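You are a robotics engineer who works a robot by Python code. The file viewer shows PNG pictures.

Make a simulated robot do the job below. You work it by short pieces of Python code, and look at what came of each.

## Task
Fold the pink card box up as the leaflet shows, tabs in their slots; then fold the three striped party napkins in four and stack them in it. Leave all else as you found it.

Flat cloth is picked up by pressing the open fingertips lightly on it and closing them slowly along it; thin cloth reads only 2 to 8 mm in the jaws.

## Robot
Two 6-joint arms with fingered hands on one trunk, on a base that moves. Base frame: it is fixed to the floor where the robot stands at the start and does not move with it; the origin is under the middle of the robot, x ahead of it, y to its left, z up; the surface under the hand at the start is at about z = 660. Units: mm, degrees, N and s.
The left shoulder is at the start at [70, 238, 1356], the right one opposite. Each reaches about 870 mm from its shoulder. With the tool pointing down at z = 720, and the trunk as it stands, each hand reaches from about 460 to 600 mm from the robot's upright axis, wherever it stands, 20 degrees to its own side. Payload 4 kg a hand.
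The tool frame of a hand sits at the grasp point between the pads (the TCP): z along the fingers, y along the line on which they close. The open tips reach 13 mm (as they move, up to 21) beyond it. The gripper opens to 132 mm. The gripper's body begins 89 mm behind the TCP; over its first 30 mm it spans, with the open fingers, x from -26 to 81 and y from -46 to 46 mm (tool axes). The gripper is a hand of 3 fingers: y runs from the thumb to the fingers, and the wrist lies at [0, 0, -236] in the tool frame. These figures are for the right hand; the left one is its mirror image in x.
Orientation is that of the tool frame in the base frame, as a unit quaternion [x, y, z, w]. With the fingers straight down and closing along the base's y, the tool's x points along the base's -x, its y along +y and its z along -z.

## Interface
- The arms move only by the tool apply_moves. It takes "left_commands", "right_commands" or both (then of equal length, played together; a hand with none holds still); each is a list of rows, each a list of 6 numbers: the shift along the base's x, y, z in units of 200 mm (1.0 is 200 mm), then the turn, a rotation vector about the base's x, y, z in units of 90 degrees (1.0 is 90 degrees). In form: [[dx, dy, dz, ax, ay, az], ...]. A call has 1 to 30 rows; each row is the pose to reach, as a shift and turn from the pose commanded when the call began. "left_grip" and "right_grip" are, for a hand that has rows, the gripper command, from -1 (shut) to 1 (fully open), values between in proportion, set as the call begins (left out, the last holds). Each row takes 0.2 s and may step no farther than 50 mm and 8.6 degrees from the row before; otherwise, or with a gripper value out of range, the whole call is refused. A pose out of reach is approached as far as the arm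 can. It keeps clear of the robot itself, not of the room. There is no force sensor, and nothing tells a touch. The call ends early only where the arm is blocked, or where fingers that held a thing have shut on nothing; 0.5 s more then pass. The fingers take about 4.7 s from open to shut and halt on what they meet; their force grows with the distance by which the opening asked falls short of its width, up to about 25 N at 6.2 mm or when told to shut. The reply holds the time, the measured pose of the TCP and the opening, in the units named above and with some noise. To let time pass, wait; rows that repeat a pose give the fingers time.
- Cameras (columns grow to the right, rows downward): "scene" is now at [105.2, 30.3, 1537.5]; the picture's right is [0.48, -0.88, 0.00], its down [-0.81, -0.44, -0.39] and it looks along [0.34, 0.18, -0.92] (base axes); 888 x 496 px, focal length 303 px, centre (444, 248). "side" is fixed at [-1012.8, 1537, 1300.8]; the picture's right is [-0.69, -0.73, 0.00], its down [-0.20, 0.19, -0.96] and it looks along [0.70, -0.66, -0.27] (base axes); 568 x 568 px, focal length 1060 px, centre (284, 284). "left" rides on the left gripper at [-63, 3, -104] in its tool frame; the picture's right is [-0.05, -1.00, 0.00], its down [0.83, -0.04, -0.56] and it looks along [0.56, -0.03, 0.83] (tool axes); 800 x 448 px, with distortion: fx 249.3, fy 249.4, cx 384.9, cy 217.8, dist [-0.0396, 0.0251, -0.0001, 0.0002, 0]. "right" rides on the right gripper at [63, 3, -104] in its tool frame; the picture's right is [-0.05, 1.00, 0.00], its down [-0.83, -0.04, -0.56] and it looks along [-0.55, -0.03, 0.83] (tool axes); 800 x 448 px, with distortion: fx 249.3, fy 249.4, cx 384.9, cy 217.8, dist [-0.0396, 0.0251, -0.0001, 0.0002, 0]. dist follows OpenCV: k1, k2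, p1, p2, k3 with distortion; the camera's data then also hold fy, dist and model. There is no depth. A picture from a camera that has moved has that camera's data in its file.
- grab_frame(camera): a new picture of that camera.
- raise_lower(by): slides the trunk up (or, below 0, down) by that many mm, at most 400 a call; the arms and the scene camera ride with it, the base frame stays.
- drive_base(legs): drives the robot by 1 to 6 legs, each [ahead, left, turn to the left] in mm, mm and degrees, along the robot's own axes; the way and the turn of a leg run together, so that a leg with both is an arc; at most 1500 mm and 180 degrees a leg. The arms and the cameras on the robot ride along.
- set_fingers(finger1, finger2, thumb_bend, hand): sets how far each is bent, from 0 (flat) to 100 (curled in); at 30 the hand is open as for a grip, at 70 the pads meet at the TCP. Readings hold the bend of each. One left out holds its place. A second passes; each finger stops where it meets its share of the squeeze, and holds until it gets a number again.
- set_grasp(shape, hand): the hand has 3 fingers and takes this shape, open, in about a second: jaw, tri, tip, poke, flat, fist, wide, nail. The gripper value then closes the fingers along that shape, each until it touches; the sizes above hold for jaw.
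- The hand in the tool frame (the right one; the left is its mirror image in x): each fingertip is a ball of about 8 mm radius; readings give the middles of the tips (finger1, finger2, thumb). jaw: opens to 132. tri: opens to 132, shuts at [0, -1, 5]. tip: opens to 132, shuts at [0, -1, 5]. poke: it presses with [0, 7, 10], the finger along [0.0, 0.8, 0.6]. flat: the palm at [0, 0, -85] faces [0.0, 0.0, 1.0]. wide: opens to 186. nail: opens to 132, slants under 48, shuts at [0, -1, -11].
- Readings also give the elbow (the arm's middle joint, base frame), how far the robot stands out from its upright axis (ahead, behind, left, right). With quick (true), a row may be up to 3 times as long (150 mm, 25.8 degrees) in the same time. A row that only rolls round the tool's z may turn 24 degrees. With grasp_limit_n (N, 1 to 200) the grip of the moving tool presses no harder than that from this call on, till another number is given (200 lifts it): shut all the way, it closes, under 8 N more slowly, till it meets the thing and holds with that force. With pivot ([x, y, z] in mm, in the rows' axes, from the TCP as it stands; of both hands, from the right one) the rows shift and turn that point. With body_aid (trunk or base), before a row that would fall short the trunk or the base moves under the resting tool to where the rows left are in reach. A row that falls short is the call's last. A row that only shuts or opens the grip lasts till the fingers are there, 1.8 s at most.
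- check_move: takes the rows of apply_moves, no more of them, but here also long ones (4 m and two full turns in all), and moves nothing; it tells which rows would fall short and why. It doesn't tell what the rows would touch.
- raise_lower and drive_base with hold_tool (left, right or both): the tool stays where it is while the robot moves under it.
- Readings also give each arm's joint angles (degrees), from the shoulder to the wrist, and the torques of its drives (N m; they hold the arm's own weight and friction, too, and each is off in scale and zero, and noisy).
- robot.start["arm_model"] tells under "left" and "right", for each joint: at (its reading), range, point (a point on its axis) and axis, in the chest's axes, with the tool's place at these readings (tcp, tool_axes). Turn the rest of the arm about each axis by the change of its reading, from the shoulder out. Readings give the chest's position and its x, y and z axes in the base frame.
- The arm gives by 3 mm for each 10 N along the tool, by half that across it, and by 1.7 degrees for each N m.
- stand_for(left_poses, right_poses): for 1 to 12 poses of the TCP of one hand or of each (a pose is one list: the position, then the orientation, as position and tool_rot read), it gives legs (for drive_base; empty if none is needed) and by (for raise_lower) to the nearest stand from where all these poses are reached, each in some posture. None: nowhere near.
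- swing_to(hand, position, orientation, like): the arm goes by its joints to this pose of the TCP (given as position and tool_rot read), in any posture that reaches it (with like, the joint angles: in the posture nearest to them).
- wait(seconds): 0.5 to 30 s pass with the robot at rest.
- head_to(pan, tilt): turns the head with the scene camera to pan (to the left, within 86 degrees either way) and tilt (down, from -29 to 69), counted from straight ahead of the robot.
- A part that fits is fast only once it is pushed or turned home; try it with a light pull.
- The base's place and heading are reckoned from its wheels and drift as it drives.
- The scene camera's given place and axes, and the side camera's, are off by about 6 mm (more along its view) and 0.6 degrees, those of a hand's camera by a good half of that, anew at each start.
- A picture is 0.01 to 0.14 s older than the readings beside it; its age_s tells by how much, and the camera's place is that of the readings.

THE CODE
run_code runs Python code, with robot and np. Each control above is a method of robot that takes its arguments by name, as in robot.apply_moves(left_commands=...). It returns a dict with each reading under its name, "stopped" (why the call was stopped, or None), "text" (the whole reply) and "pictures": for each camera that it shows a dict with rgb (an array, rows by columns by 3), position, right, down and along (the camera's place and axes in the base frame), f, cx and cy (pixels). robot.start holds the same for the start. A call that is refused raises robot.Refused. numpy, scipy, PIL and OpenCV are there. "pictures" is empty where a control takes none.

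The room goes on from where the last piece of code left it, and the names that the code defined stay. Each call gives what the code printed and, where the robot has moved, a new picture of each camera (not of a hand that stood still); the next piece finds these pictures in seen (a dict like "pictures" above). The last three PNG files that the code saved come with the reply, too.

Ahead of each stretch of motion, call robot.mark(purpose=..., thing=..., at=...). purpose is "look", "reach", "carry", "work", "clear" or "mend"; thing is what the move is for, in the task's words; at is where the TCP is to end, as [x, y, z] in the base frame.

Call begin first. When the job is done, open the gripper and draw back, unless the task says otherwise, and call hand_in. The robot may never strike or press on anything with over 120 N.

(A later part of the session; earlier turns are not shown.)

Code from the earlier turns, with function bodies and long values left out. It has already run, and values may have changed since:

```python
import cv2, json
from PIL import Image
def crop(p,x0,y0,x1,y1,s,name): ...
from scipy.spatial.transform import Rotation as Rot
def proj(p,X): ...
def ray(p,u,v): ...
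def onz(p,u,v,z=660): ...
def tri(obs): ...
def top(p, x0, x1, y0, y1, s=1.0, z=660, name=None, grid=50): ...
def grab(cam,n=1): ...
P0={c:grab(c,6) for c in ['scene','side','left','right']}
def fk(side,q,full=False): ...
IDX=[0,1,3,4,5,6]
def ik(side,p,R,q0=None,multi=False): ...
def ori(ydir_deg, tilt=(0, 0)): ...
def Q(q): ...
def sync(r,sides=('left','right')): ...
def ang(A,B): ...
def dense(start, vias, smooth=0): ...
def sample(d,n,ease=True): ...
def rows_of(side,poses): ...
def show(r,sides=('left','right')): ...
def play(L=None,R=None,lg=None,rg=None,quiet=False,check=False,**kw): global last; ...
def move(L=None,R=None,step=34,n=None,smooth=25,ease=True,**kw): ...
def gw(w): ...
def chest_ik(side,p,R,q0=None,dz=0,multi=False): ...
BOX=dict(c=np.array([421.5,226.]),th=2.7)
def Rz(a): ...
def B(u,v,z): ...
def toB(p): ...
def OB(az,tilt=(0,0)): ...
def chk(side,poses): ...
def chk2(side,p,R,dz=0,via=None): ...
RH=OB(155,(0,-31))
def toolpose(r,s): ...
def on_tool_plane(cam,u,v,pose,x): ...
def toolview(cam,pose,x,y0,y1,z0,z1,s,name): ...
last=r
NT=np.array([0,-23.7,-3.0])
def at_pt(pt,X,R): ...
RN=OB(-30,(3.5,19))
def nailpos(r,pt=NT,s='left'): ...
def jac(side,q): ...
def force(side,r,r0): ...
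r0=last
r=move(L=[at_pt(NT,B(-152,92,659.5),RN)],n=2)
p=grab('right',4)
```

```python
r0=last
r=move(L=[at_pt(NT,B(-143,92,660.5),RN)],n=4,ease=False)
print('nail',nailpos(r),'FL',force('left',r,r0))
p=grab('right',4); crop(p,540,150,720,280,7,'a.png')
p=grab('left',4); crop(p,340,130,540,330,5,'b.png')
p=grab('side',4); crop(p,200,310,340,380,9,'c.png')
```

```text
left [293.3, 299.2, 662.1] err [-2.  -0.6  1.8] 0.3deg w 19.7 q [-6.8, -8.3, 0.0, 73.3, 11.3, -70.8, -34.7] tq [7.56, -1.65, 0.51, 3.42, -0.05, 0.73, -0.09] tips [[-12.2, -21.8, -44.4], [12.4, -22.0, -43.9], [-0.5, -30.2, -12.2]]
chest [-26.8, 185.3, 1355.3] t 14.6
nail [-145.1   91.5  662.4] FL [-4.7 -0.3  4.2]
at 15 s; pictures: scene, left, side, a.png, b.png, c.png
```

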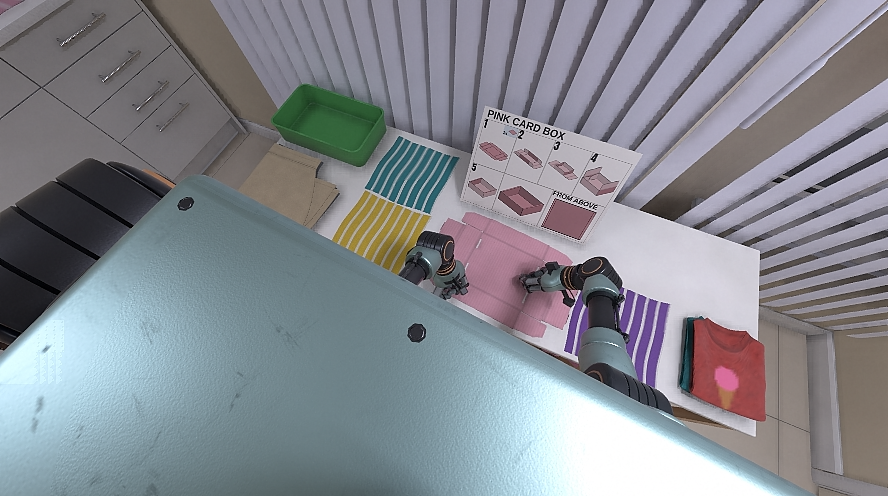

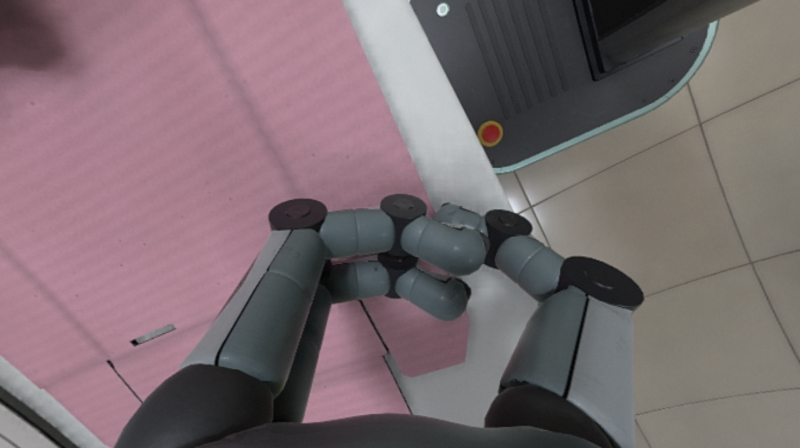

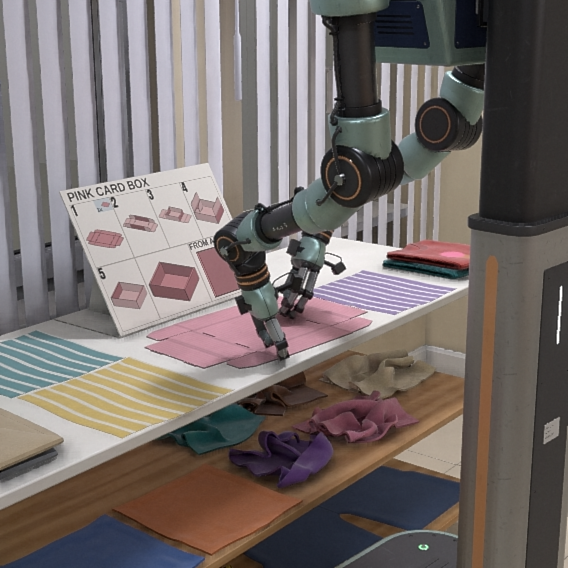

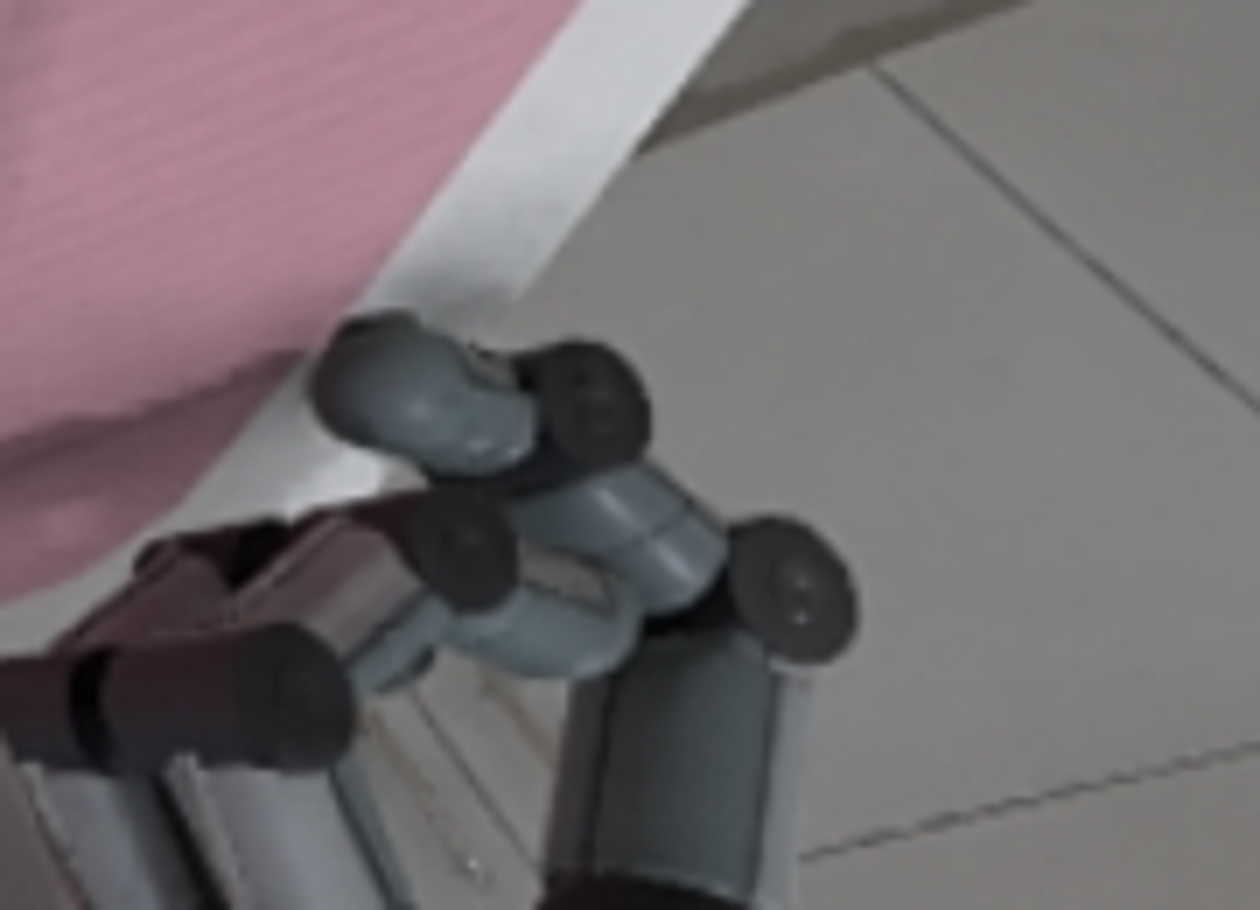

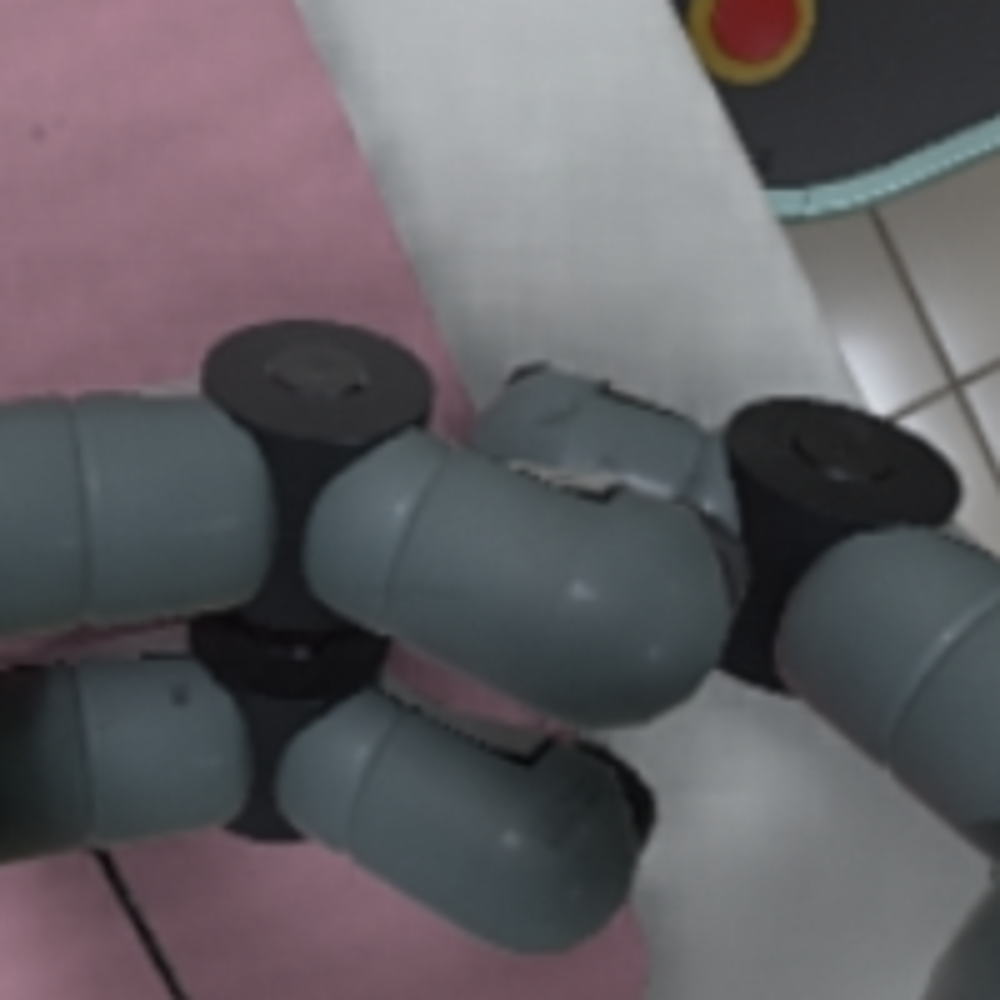

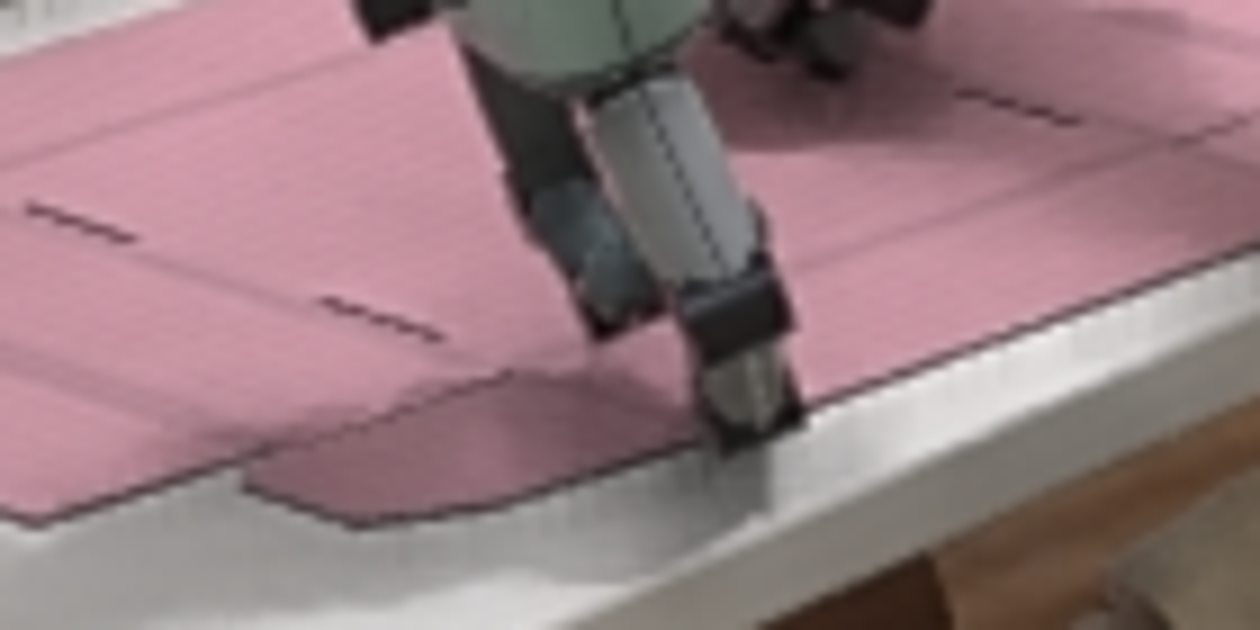

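```python
pL=grab('left',4); pR=grab('right',4)
for a,b in [(298,0),(440,345),(470,410)]:
    print('edge',toB(onz(pL,340+a/5-.5,130+b/5-.5,664)).round(1))
print('crease',toB(onz(pL,222,88,664)).round(1),toB(onz(pL,287,182,664)).round(1))
for a,b in [(585,0),(360,300),(305,352)]:
    print('edgeR',toB(onz(pR,540+a/7-.5,150+b/7-.5,664)).round(1))
p,R=toolpose(last,'left')
for pt in [(-5,-24.7,-3),(0,-24.7,-3),(5,-24.7,-3),(-0.5,-30.2,-12.2)]:
    X=p+R@np.array(pt); print(pt,toB(X).round(1),((proj(pL,X)+.5-[340,130])*5).round(),((proj(pR,X)+.5-[540,150])*7).round())
crop(pR,570,180,620,220,24,'a.png')
```

```text
edge [-146.    49.9  664. ]
edge [-145.    83.3  664. ]
edge [-145.    90.1  664. ]
crease [-82.   -1.9 664. ] [-87.4  47.6 664. ]
edgeR [-147.3   13.3  664. ]
edgeR [-146.8   81.9  664. ]
edgeR [-143.7   96.   664. ]
(-5, -24.7, -3) [-148.4   87.9  663.9] [494. 374.] [358. 313.]
(0, -24.7, -3) [-146.    91.9  662.3] [485. 419.] [323. 324.]
(5, -24.7, -3) [-143.5   96.   660.7] [476. 462.] [289. 334.]
(-0.5, -30.2, -12.2) [-150.4   97.1  670.5] [564. 473.] [384. 375.]
at 15 s; pictures: a.png
```

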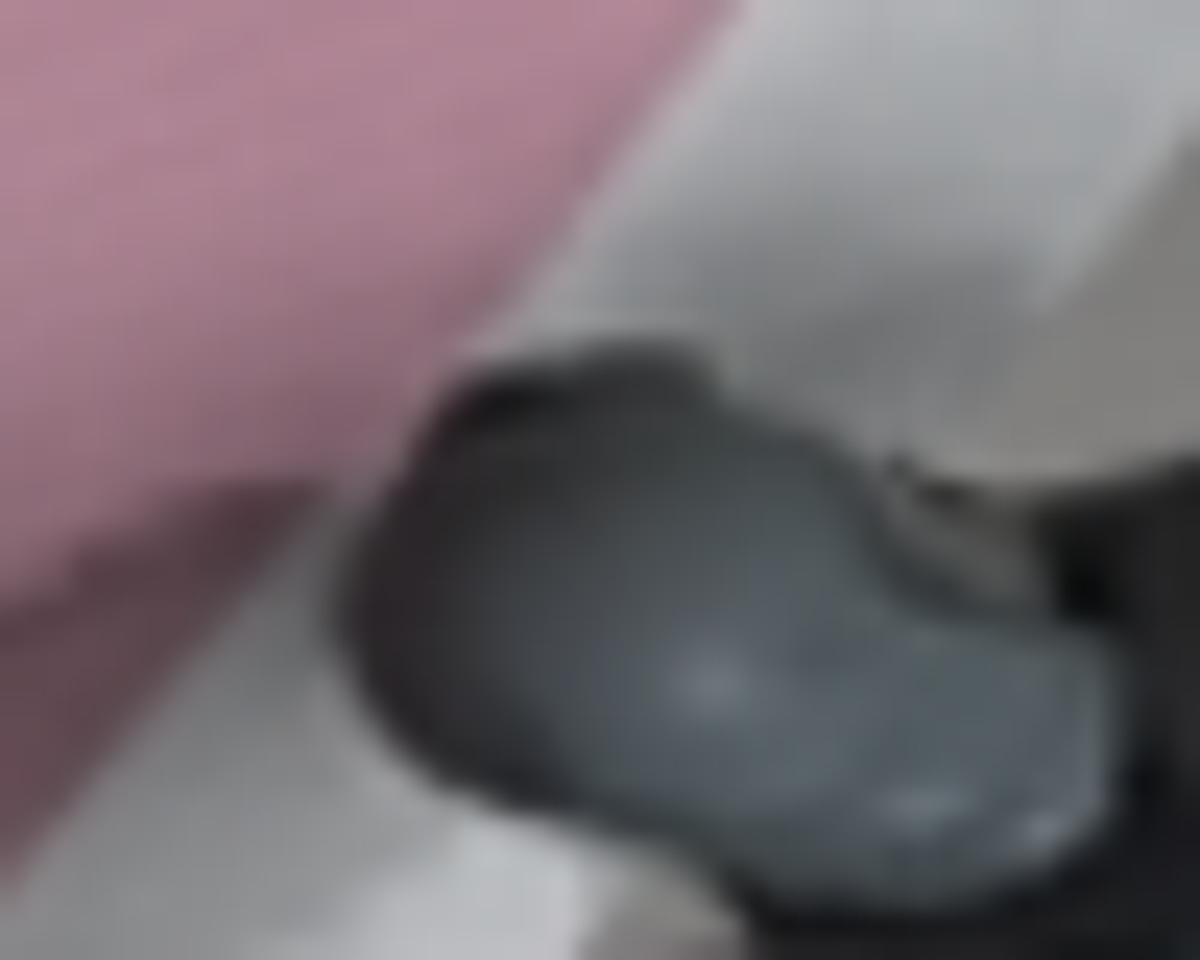

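```python
def arc(rad,a,sg=-1,v=92,h=87.5,z0=662.5): return B(sg*(h+rad*np.cos(np.radians(a))),v,z0+rad*np.sin(np.radians(a)))
pts=[B(-141.5,92,660.5)]+[arc(54,a) for a in (1,4,8,13,19,25,31)]
robot.mark(purpose="work",thing="pink card box, near long wall",at=list(at_pt(NT,pts[-1],RN)[0]))
r=play(L=[at_pt(NT,X,RN) for X in pts])
print('nail',nailpos(r),'FL',force('left',r,r0))
p=grab('right',4); crop(p,480,100,720,300,5,'a.png')
p=grab('side',4); crop(p,135,285,385,380,6,'c.png')
```

```text
left [304.2, 300.4, 690.3] err [-0.3  0.2  0.2] 0.2deg w 20.2 q [-7.6, -8.9, 0.0, 79.8, 10.4, -76.2, -33.7] tq [6.21, -3.24, 0.39, 3.59, 0.21, -0.18, 0.0] tips [[-12.2, -21.8, -44.4], [12.4, -22.0, -43.9], [0.0, -28.3, -11.7]]
chest [-25.8, 185.6, 1355.3] t 16.5
nail [-134.1   92.2  690.5] FL [-0.8  0.9 -1.7]
at 17 s; pictures: scene, left, side, a.png, c.png
```

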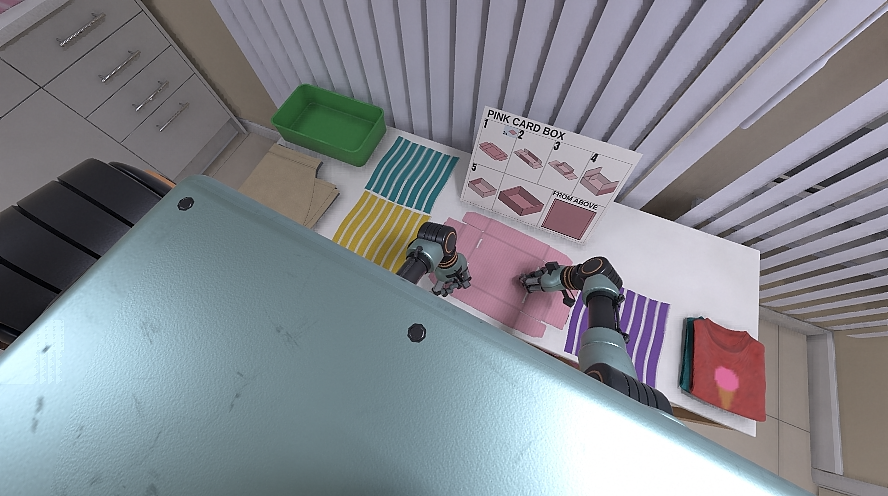

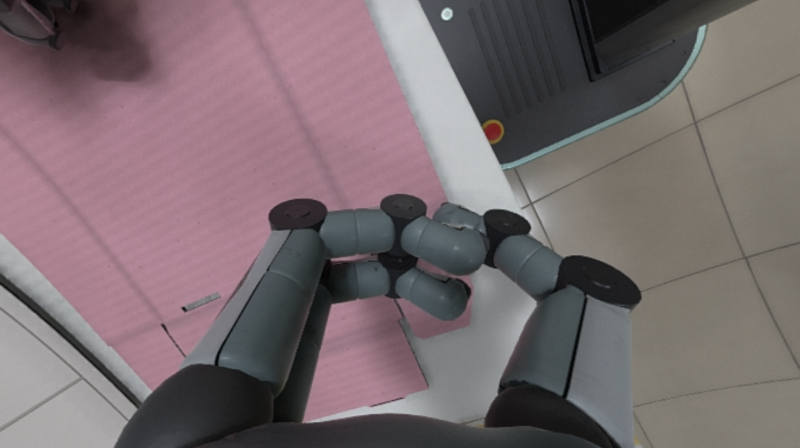

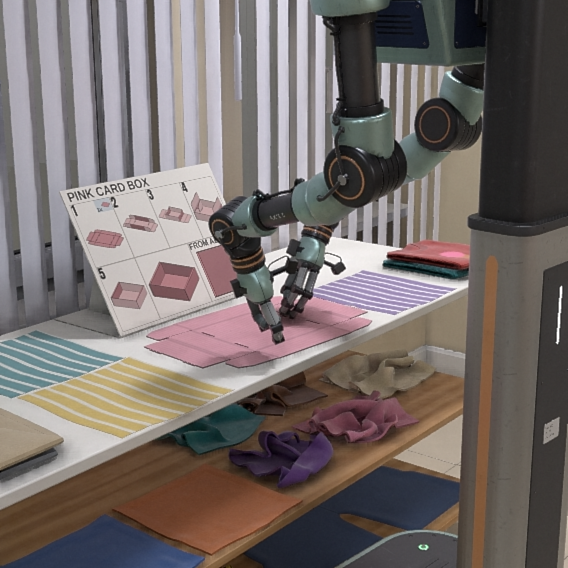

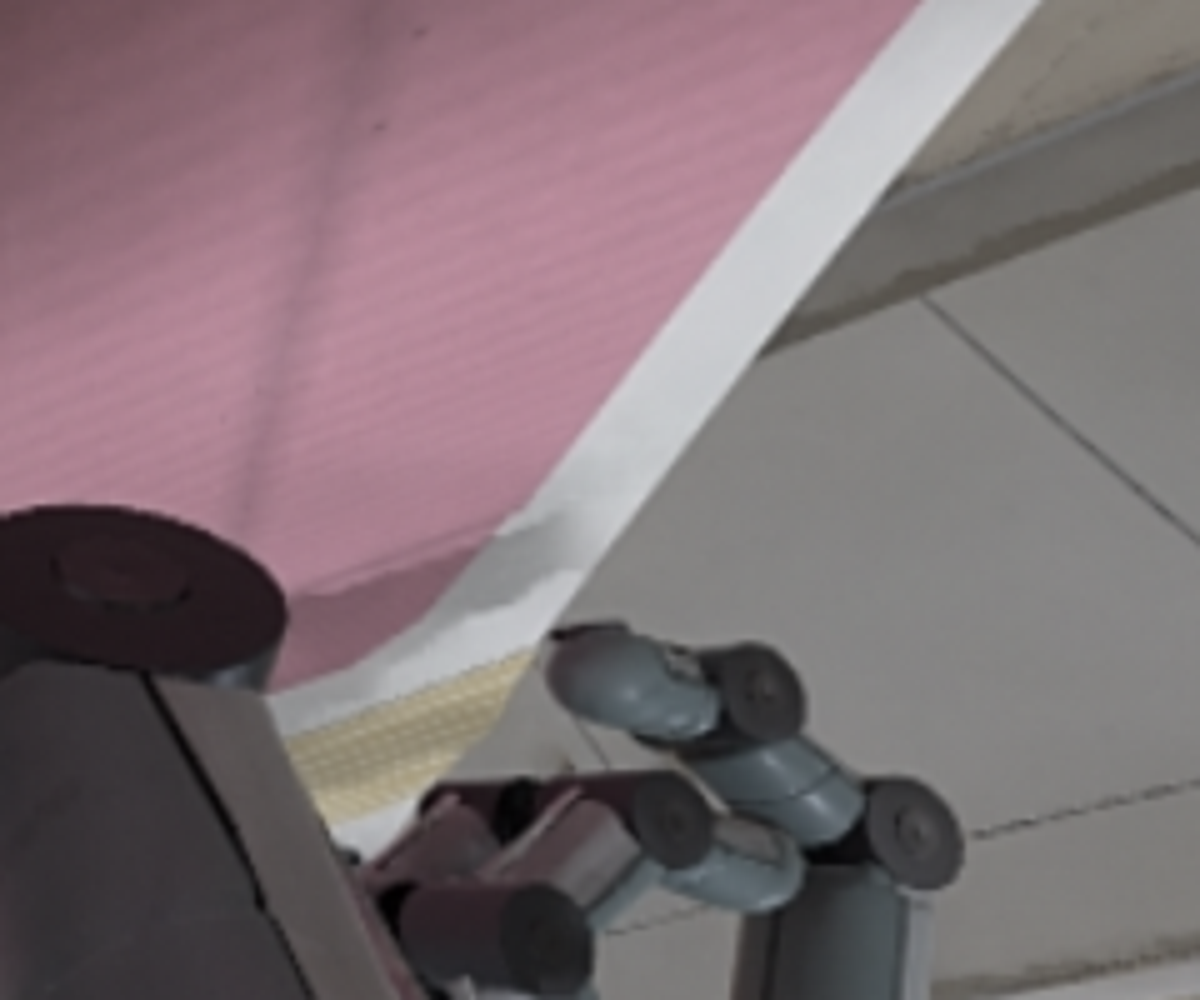

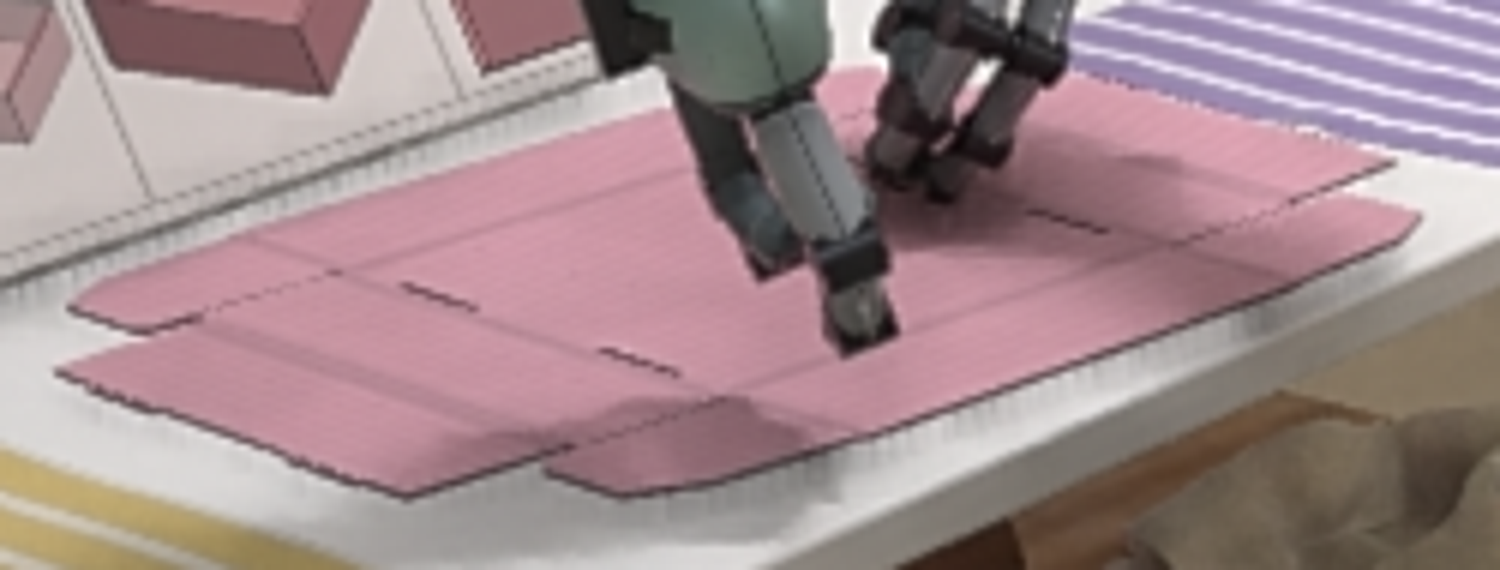

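```python
def topB(p,u0,u1,v0,v1,s,z,name=None,grid=10):
    U,V=np.meshgrid(np.arange(u1,u0,-1/s),np.arange(v1,v0,-1/s),indexing='ij')
    X=np.stack([U,V,np.full_like(U,z)],-1)@Rz(BOX['th']).T+np.r_[BOX['c'],0]
    uv=proj(p,X).astype(np.float32); im=np.ascontiguousarray(cv2.remap(p['rgb'],uv[...,0],uv[...,1],cv2.INTER_CUBIC))
    if grid:
        ov=im.copy()
        us=range(int(np.ceil(u0/grid))*grid,int(u1)+1,grid); vs=range(int(np.ceil(v0/grid))*grid,int(v1)+1,grid)
        for u in us: cv2.line(ov,(0,int(round((u1-u)*s))),(im.shape[1],int(round((u1-u)*s))),(0,0,0),1)
        for v in vs: cv2.line(ov,(int(round((v1-v)*s)),0),(int(round((v1-v)*s)),im.shape[0]),(0,0,0),1)
        im=cv2.addWeighted(im,0.8,ov,0.2,0)
        for u in us: cv2.putText(im,str(u),(2,int((u1-u)*s)-2),0,0.4,(255,0,0),1)
        for v in vs: cv2.putText(im,str(v),(int((v1-v)*s)+2,12),0,0.4,(0,0,255),1)
    if name: Image.fromarray(im).save(name)
    return im
pL2=grab('left',5); pR2=grab('right',5); pS2=grab('side',8)
def edge_u(p,v,z=664,u0=-160,u1=-130):
    us=np.arange(u0,u1,0.1); X=np.array([B(u,v,z) for u in us]); uv=proj(p,X).astype(np.float32)
    c=cv2.remap(p['rgb'].astype(np.float32),uv[None,:,0],uv[None,:,1],cv2.INTER_LINEAR)[0]
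    s=(c[:,0]-c[:,1])/(c.sum(1)+1); g=np.abs(np.gradient(cv2.GaussianBlur(s[None],(0,0),6)[0])); return round(us[g.argmax()],1)
for nm,p in [('L before',pL),('L after',pL2),('R before',pR),('R after',pR2)]:
    print(nm,toB(p['position']).round(),[edge_u(p,v) for v in (-90,-60,-30,0,30,60,75)])
a=topB(pR,-170,-40,-190,190,4,664); b=topB(pR2,-170,-40,-190,190,4,664)
Image.fromarray(np.vstack([a,b])).save('a.png')
a=P0['side']['rgb'][310:375,215:380]; b=pS2['rgb'][310:375,215:380]
Image.fromarray(np.vstack([a,b])).resize((165*9,130*9),Image.BICUBIC).save('b.png')
```

```text
L before [-146.   60.  779.] [np.float64(-160.0), np.float64(-160.0), np.float64(-160.0), np.float64(-146.1), np.float64(-145.9), np.float64(-145.7), np.float64(-145.6)]
L after [-135.   60.  808.] [np.float64(-160.0), np.float64(-160.0), np.float64(-160.0), np.float64(-144.8), np.float64(-144.4), np.float64(-144.1), np.float64(-143.8)]
R before [ -28. -181.  741.] [np.float64(-160.0), np.float64(-147.8), np.float64(-147.4), np.float64(-147.0), np.float64(-146.9), np.float64(-146.6), np.float64(-146.7)]
R after [ -27. -181.  742.] [np.float64(-160.0), np.float64(-149.0), np.float64(-148.6), np.float64(-147.9), np.float64(-147.5), np.float64(-146.8), np.float64(-146.7)]
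at 17 s; pictures: a.png, b.png
```

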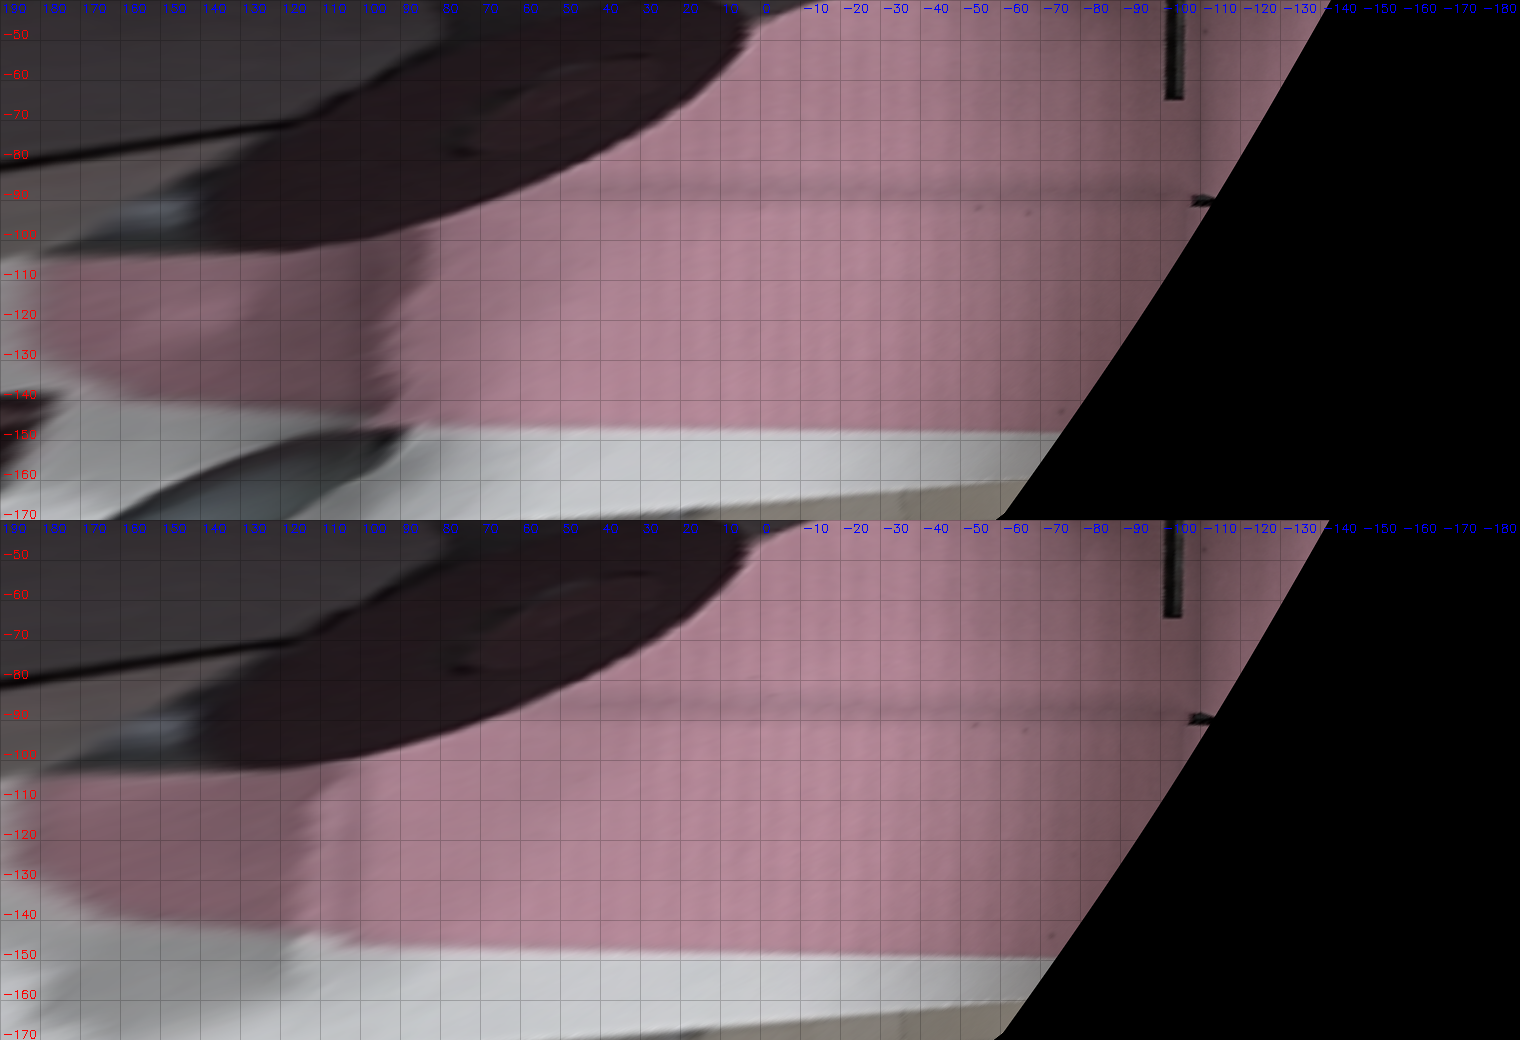

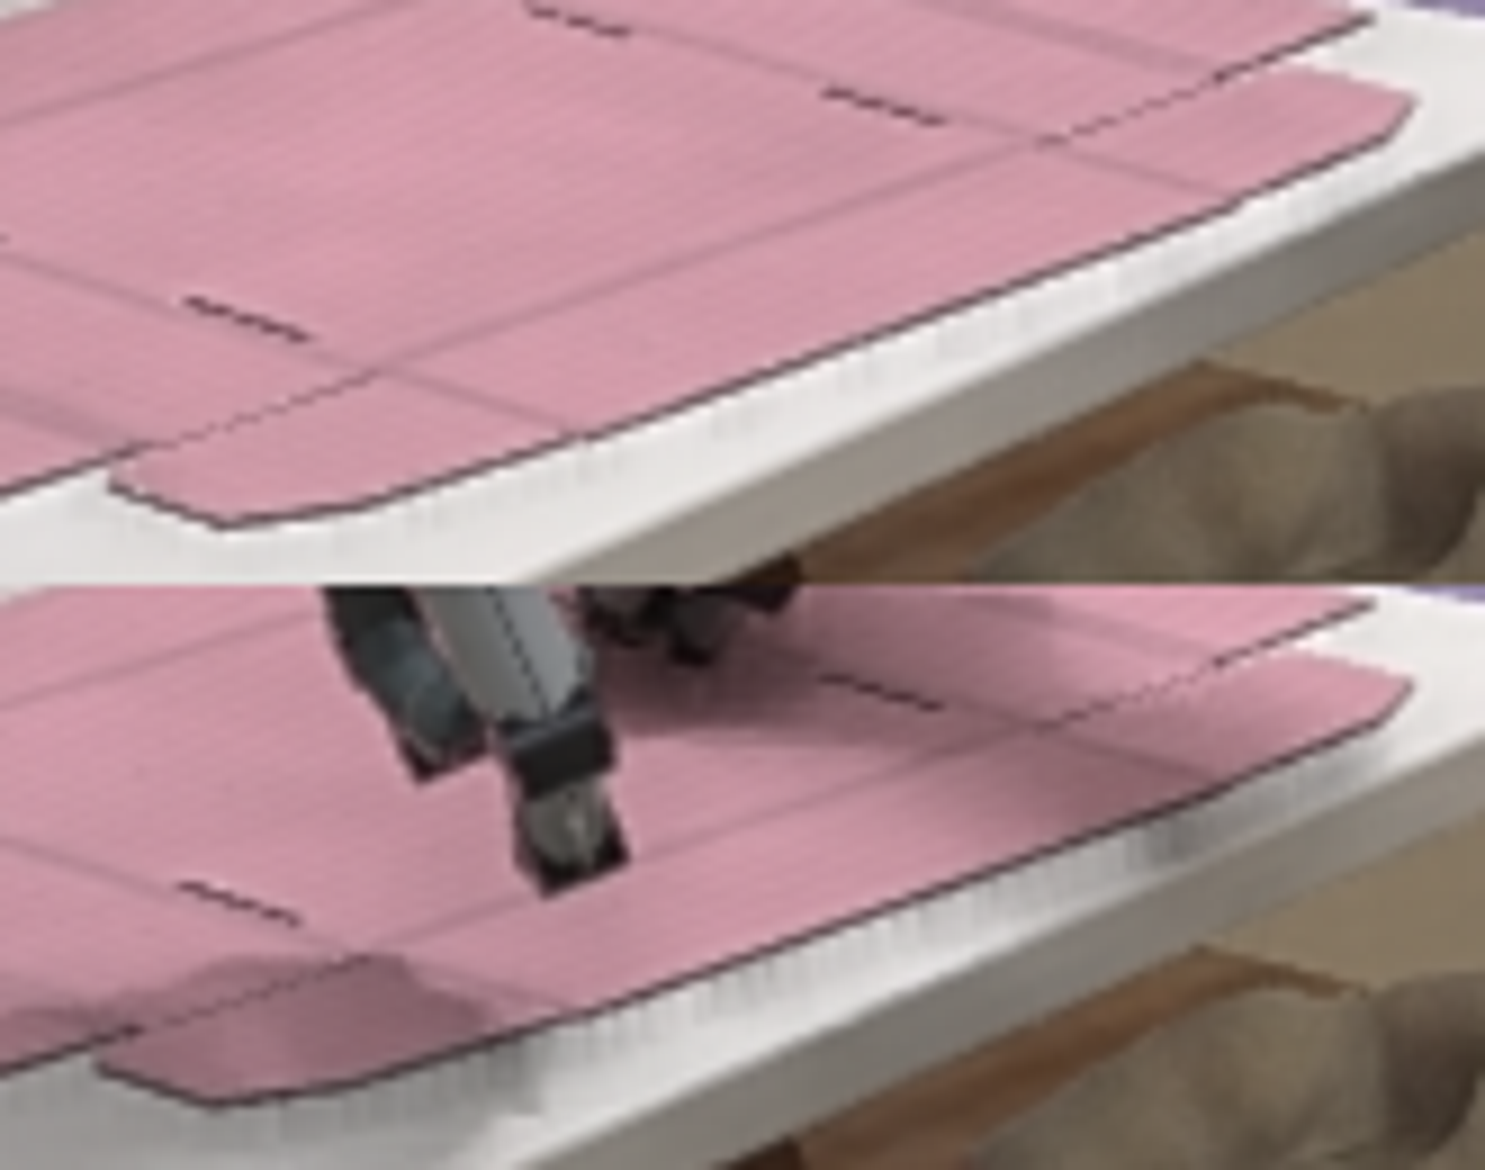

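```python
robot.mark(purpose="mend",thing="pink card box, near long wall",at=list(at_pt(NT,B(-140,90,660.5),RN)[0]))
r0=last
pts=[B(-143,90,686),B(-149,90,677),B(-151,90,667),B(-150.5,90,661.5),B(-148,90,660.5),B(-145,90,660.5),B(-142,90,660.5),B(-139.5,90,660.5)]
Rr=[(B(0,-78,z),RH) for z in (677,675.5,674,673.5,673.5,673.5,673.5,673.5)]
r=play(L=[at_pt(NT,X,RN) for X in pts],R=Rr)
print('nail',nailpos(r),'FL',force('left',r,r0),'FR',force('right',r,r0))
pL3=grab('left',4); pR3=grab('right',4)
for nm,p in [('L',pL3),('R',pR3)]:
    print(nm,toB(p['position']).round(),[float(edge_u(p,v)) for v in (-60,-30,0,30,60,75)])
crop(pR3,560,170,640,230,15,'a.png'); crop(pL3,380,150,500,260,9,'b.png')
```

```text
left [295.1, 297.4, 662.0] err [-3.8 -0.5  1.7] 0.4deg w 19.7 q [-6.2, -8.5, 0.0, 72.7, 11.0, -70.7, -34.5] tq [8.26, -2.21, 0.51, 3.38, -0.08, 0.79, -0.09] tips [[-12.2, -21.8, -44.4], [12.4, -22.0, -43.9], [0.0, -29.8, -12.3]]
right [426.7, 146.6, 681.8] err [ 1.5 -1.5  8.3] 0.4deg w 0.0 q [16.2, -5.5, 0.0, 45.6, 29.2, -64.2, -166.7] tq [4.39, 0.87, -0.06, 0.99, -1.4, 1.18, -0.19] tips [[11.9, 3.4, 4.7], [-12.8, 1.8, 4.6], [-0.4, -6.1, 2.8]]
chest [-28.2, 185.4, 1355.4] t 18.4
nail [-143.4   89.6  662.3] FL [-5.2 -0.1  7.1] FR [-1.7 -0.1  7.2]
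L [-144.   58.  779.] [-160.0, -160.0, -145.0, -144.6, -144.2, -144.1]
R [ -27. -181.  741.] [-148.1, -147.6, -147.3, -146.6, -146.0, -145.9]
at 18 s; pictures: scene, left, side, a.png, b.png
```

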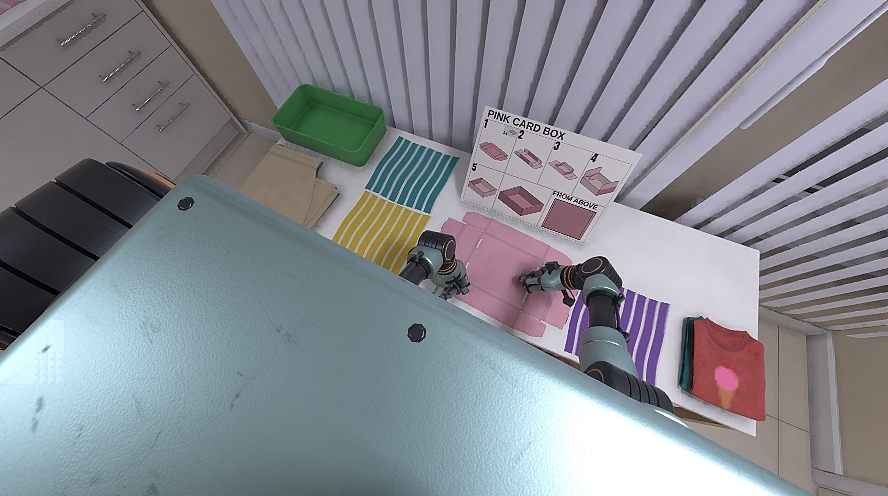

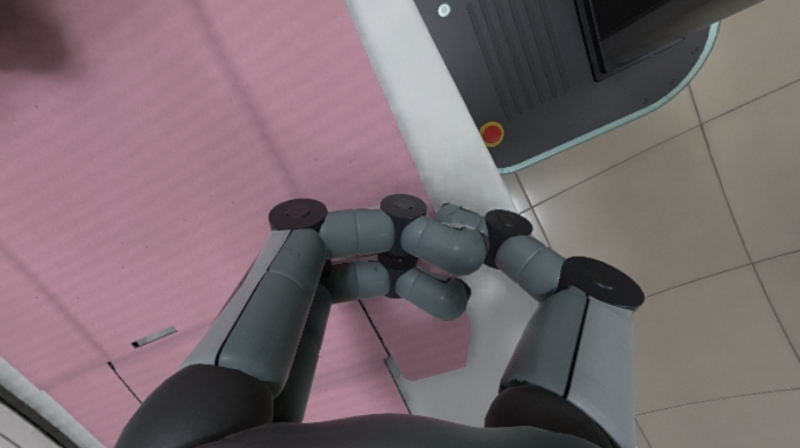

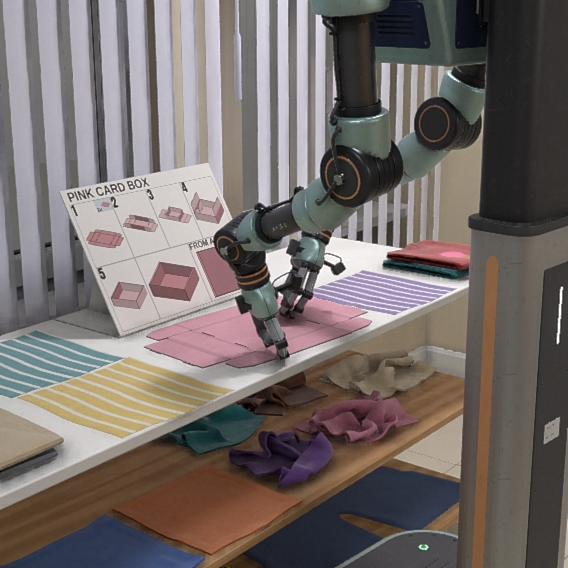

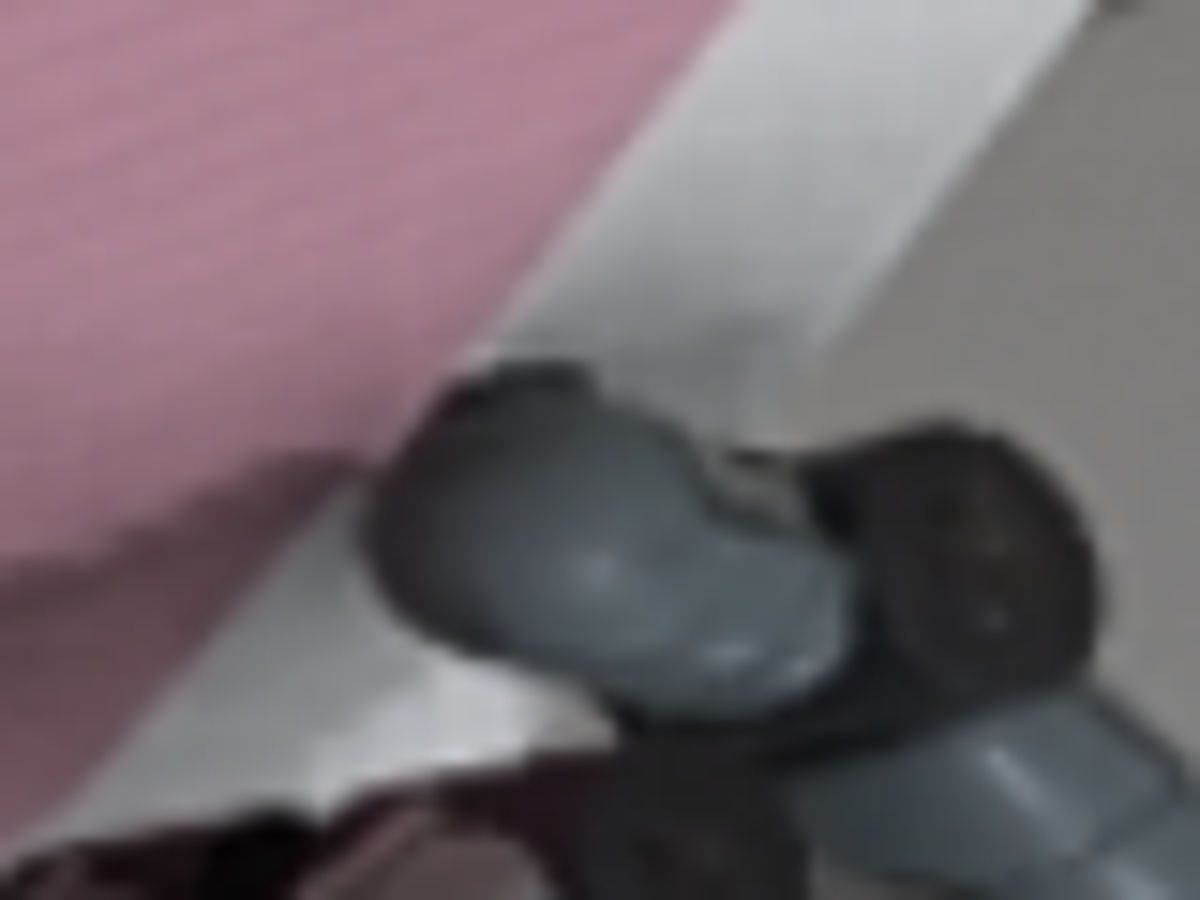

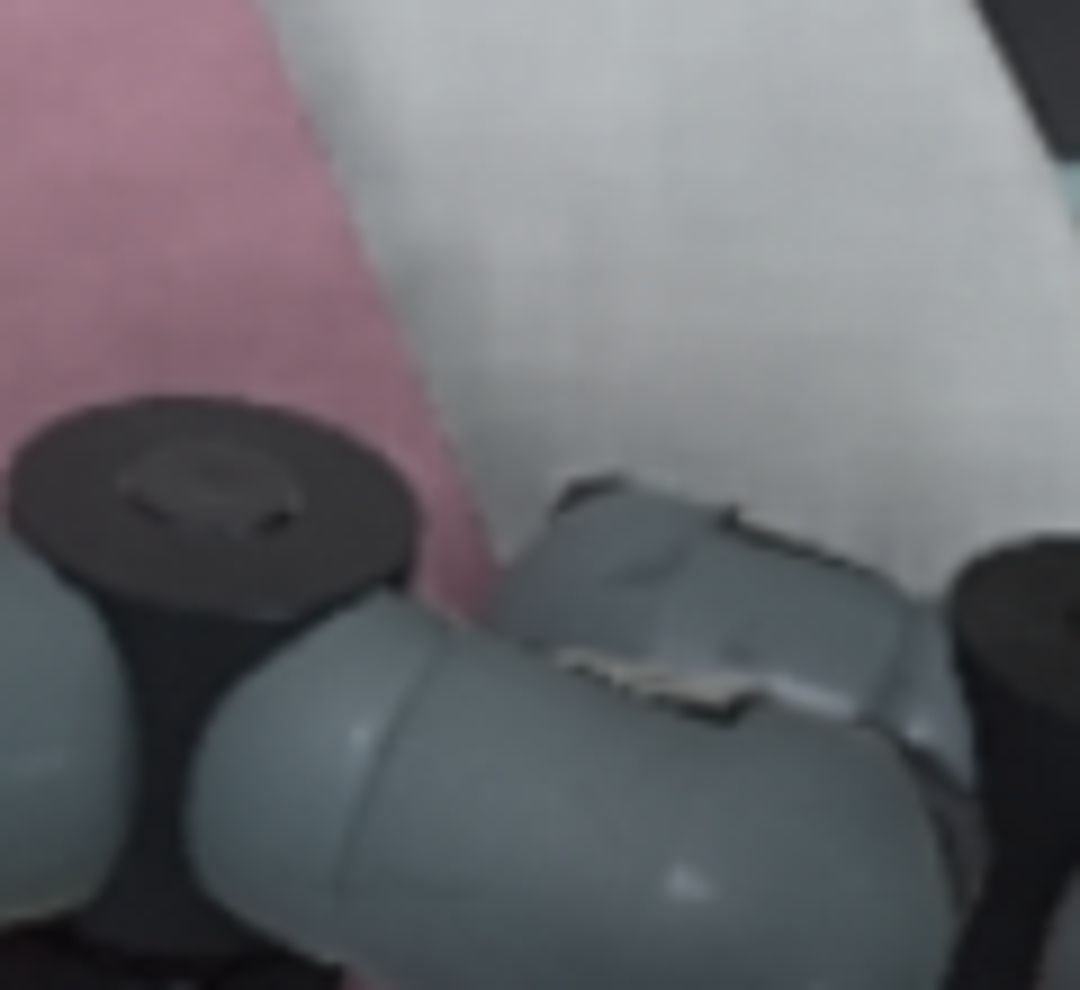

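```python
seq=[(662.0,2),(663.5,5),(665.0,8),(666.5,11),(668.5,14),(671,17),(674,19),(677,20)]
Ls=[]
for z,pt in seq:
    dz=max(0,z-662.5); u=-87.5-np.sqrt(52.0**2-dz**2)
    Ls.append(at_pt(NT,B(u,90,z),OB(-30,(3.5-pt,19+pt*0.17))))
print(chk('left',Ls))
robot.mark(purpose="work",thing="pink card box, near long wall",at=list(Ls[-1][0]))
r=play(L=Ls)
print('nail',nailpos(r),'FL',force('left',r,r0))
pL3=grab('left',4); pR3=grab('right',4)
crop(pR3,520,120,700,270,7,'a.png')
p=grab('side',4); crop(p,135,285,385,380,6,'c.png')
```

```text
every row is in reach
left [298.8, 299.2, 684.6] err [-1.5 -0.2  0.1] 0.4deg w 21.9 q [-20.1, -7.9, 0.0, 86.4, 20.2, -52.4, -44.0] tq [3.93, -2.84, 0.51, 4.4, 0.64, 0.38, -0.04] tips [[-12.2, -21.8, -44.4], [12.4, -22.0, -43.9], [-0.7, -32.2, -10.1]]
chest [-27.5, 185.9, 1355.3] t 20.3
nail [-139.1   89.7  677.1] FL [ 5.6 -2.3 -7.8]
at 20 s; pictures: scene, left, side, a.png, c.png
```

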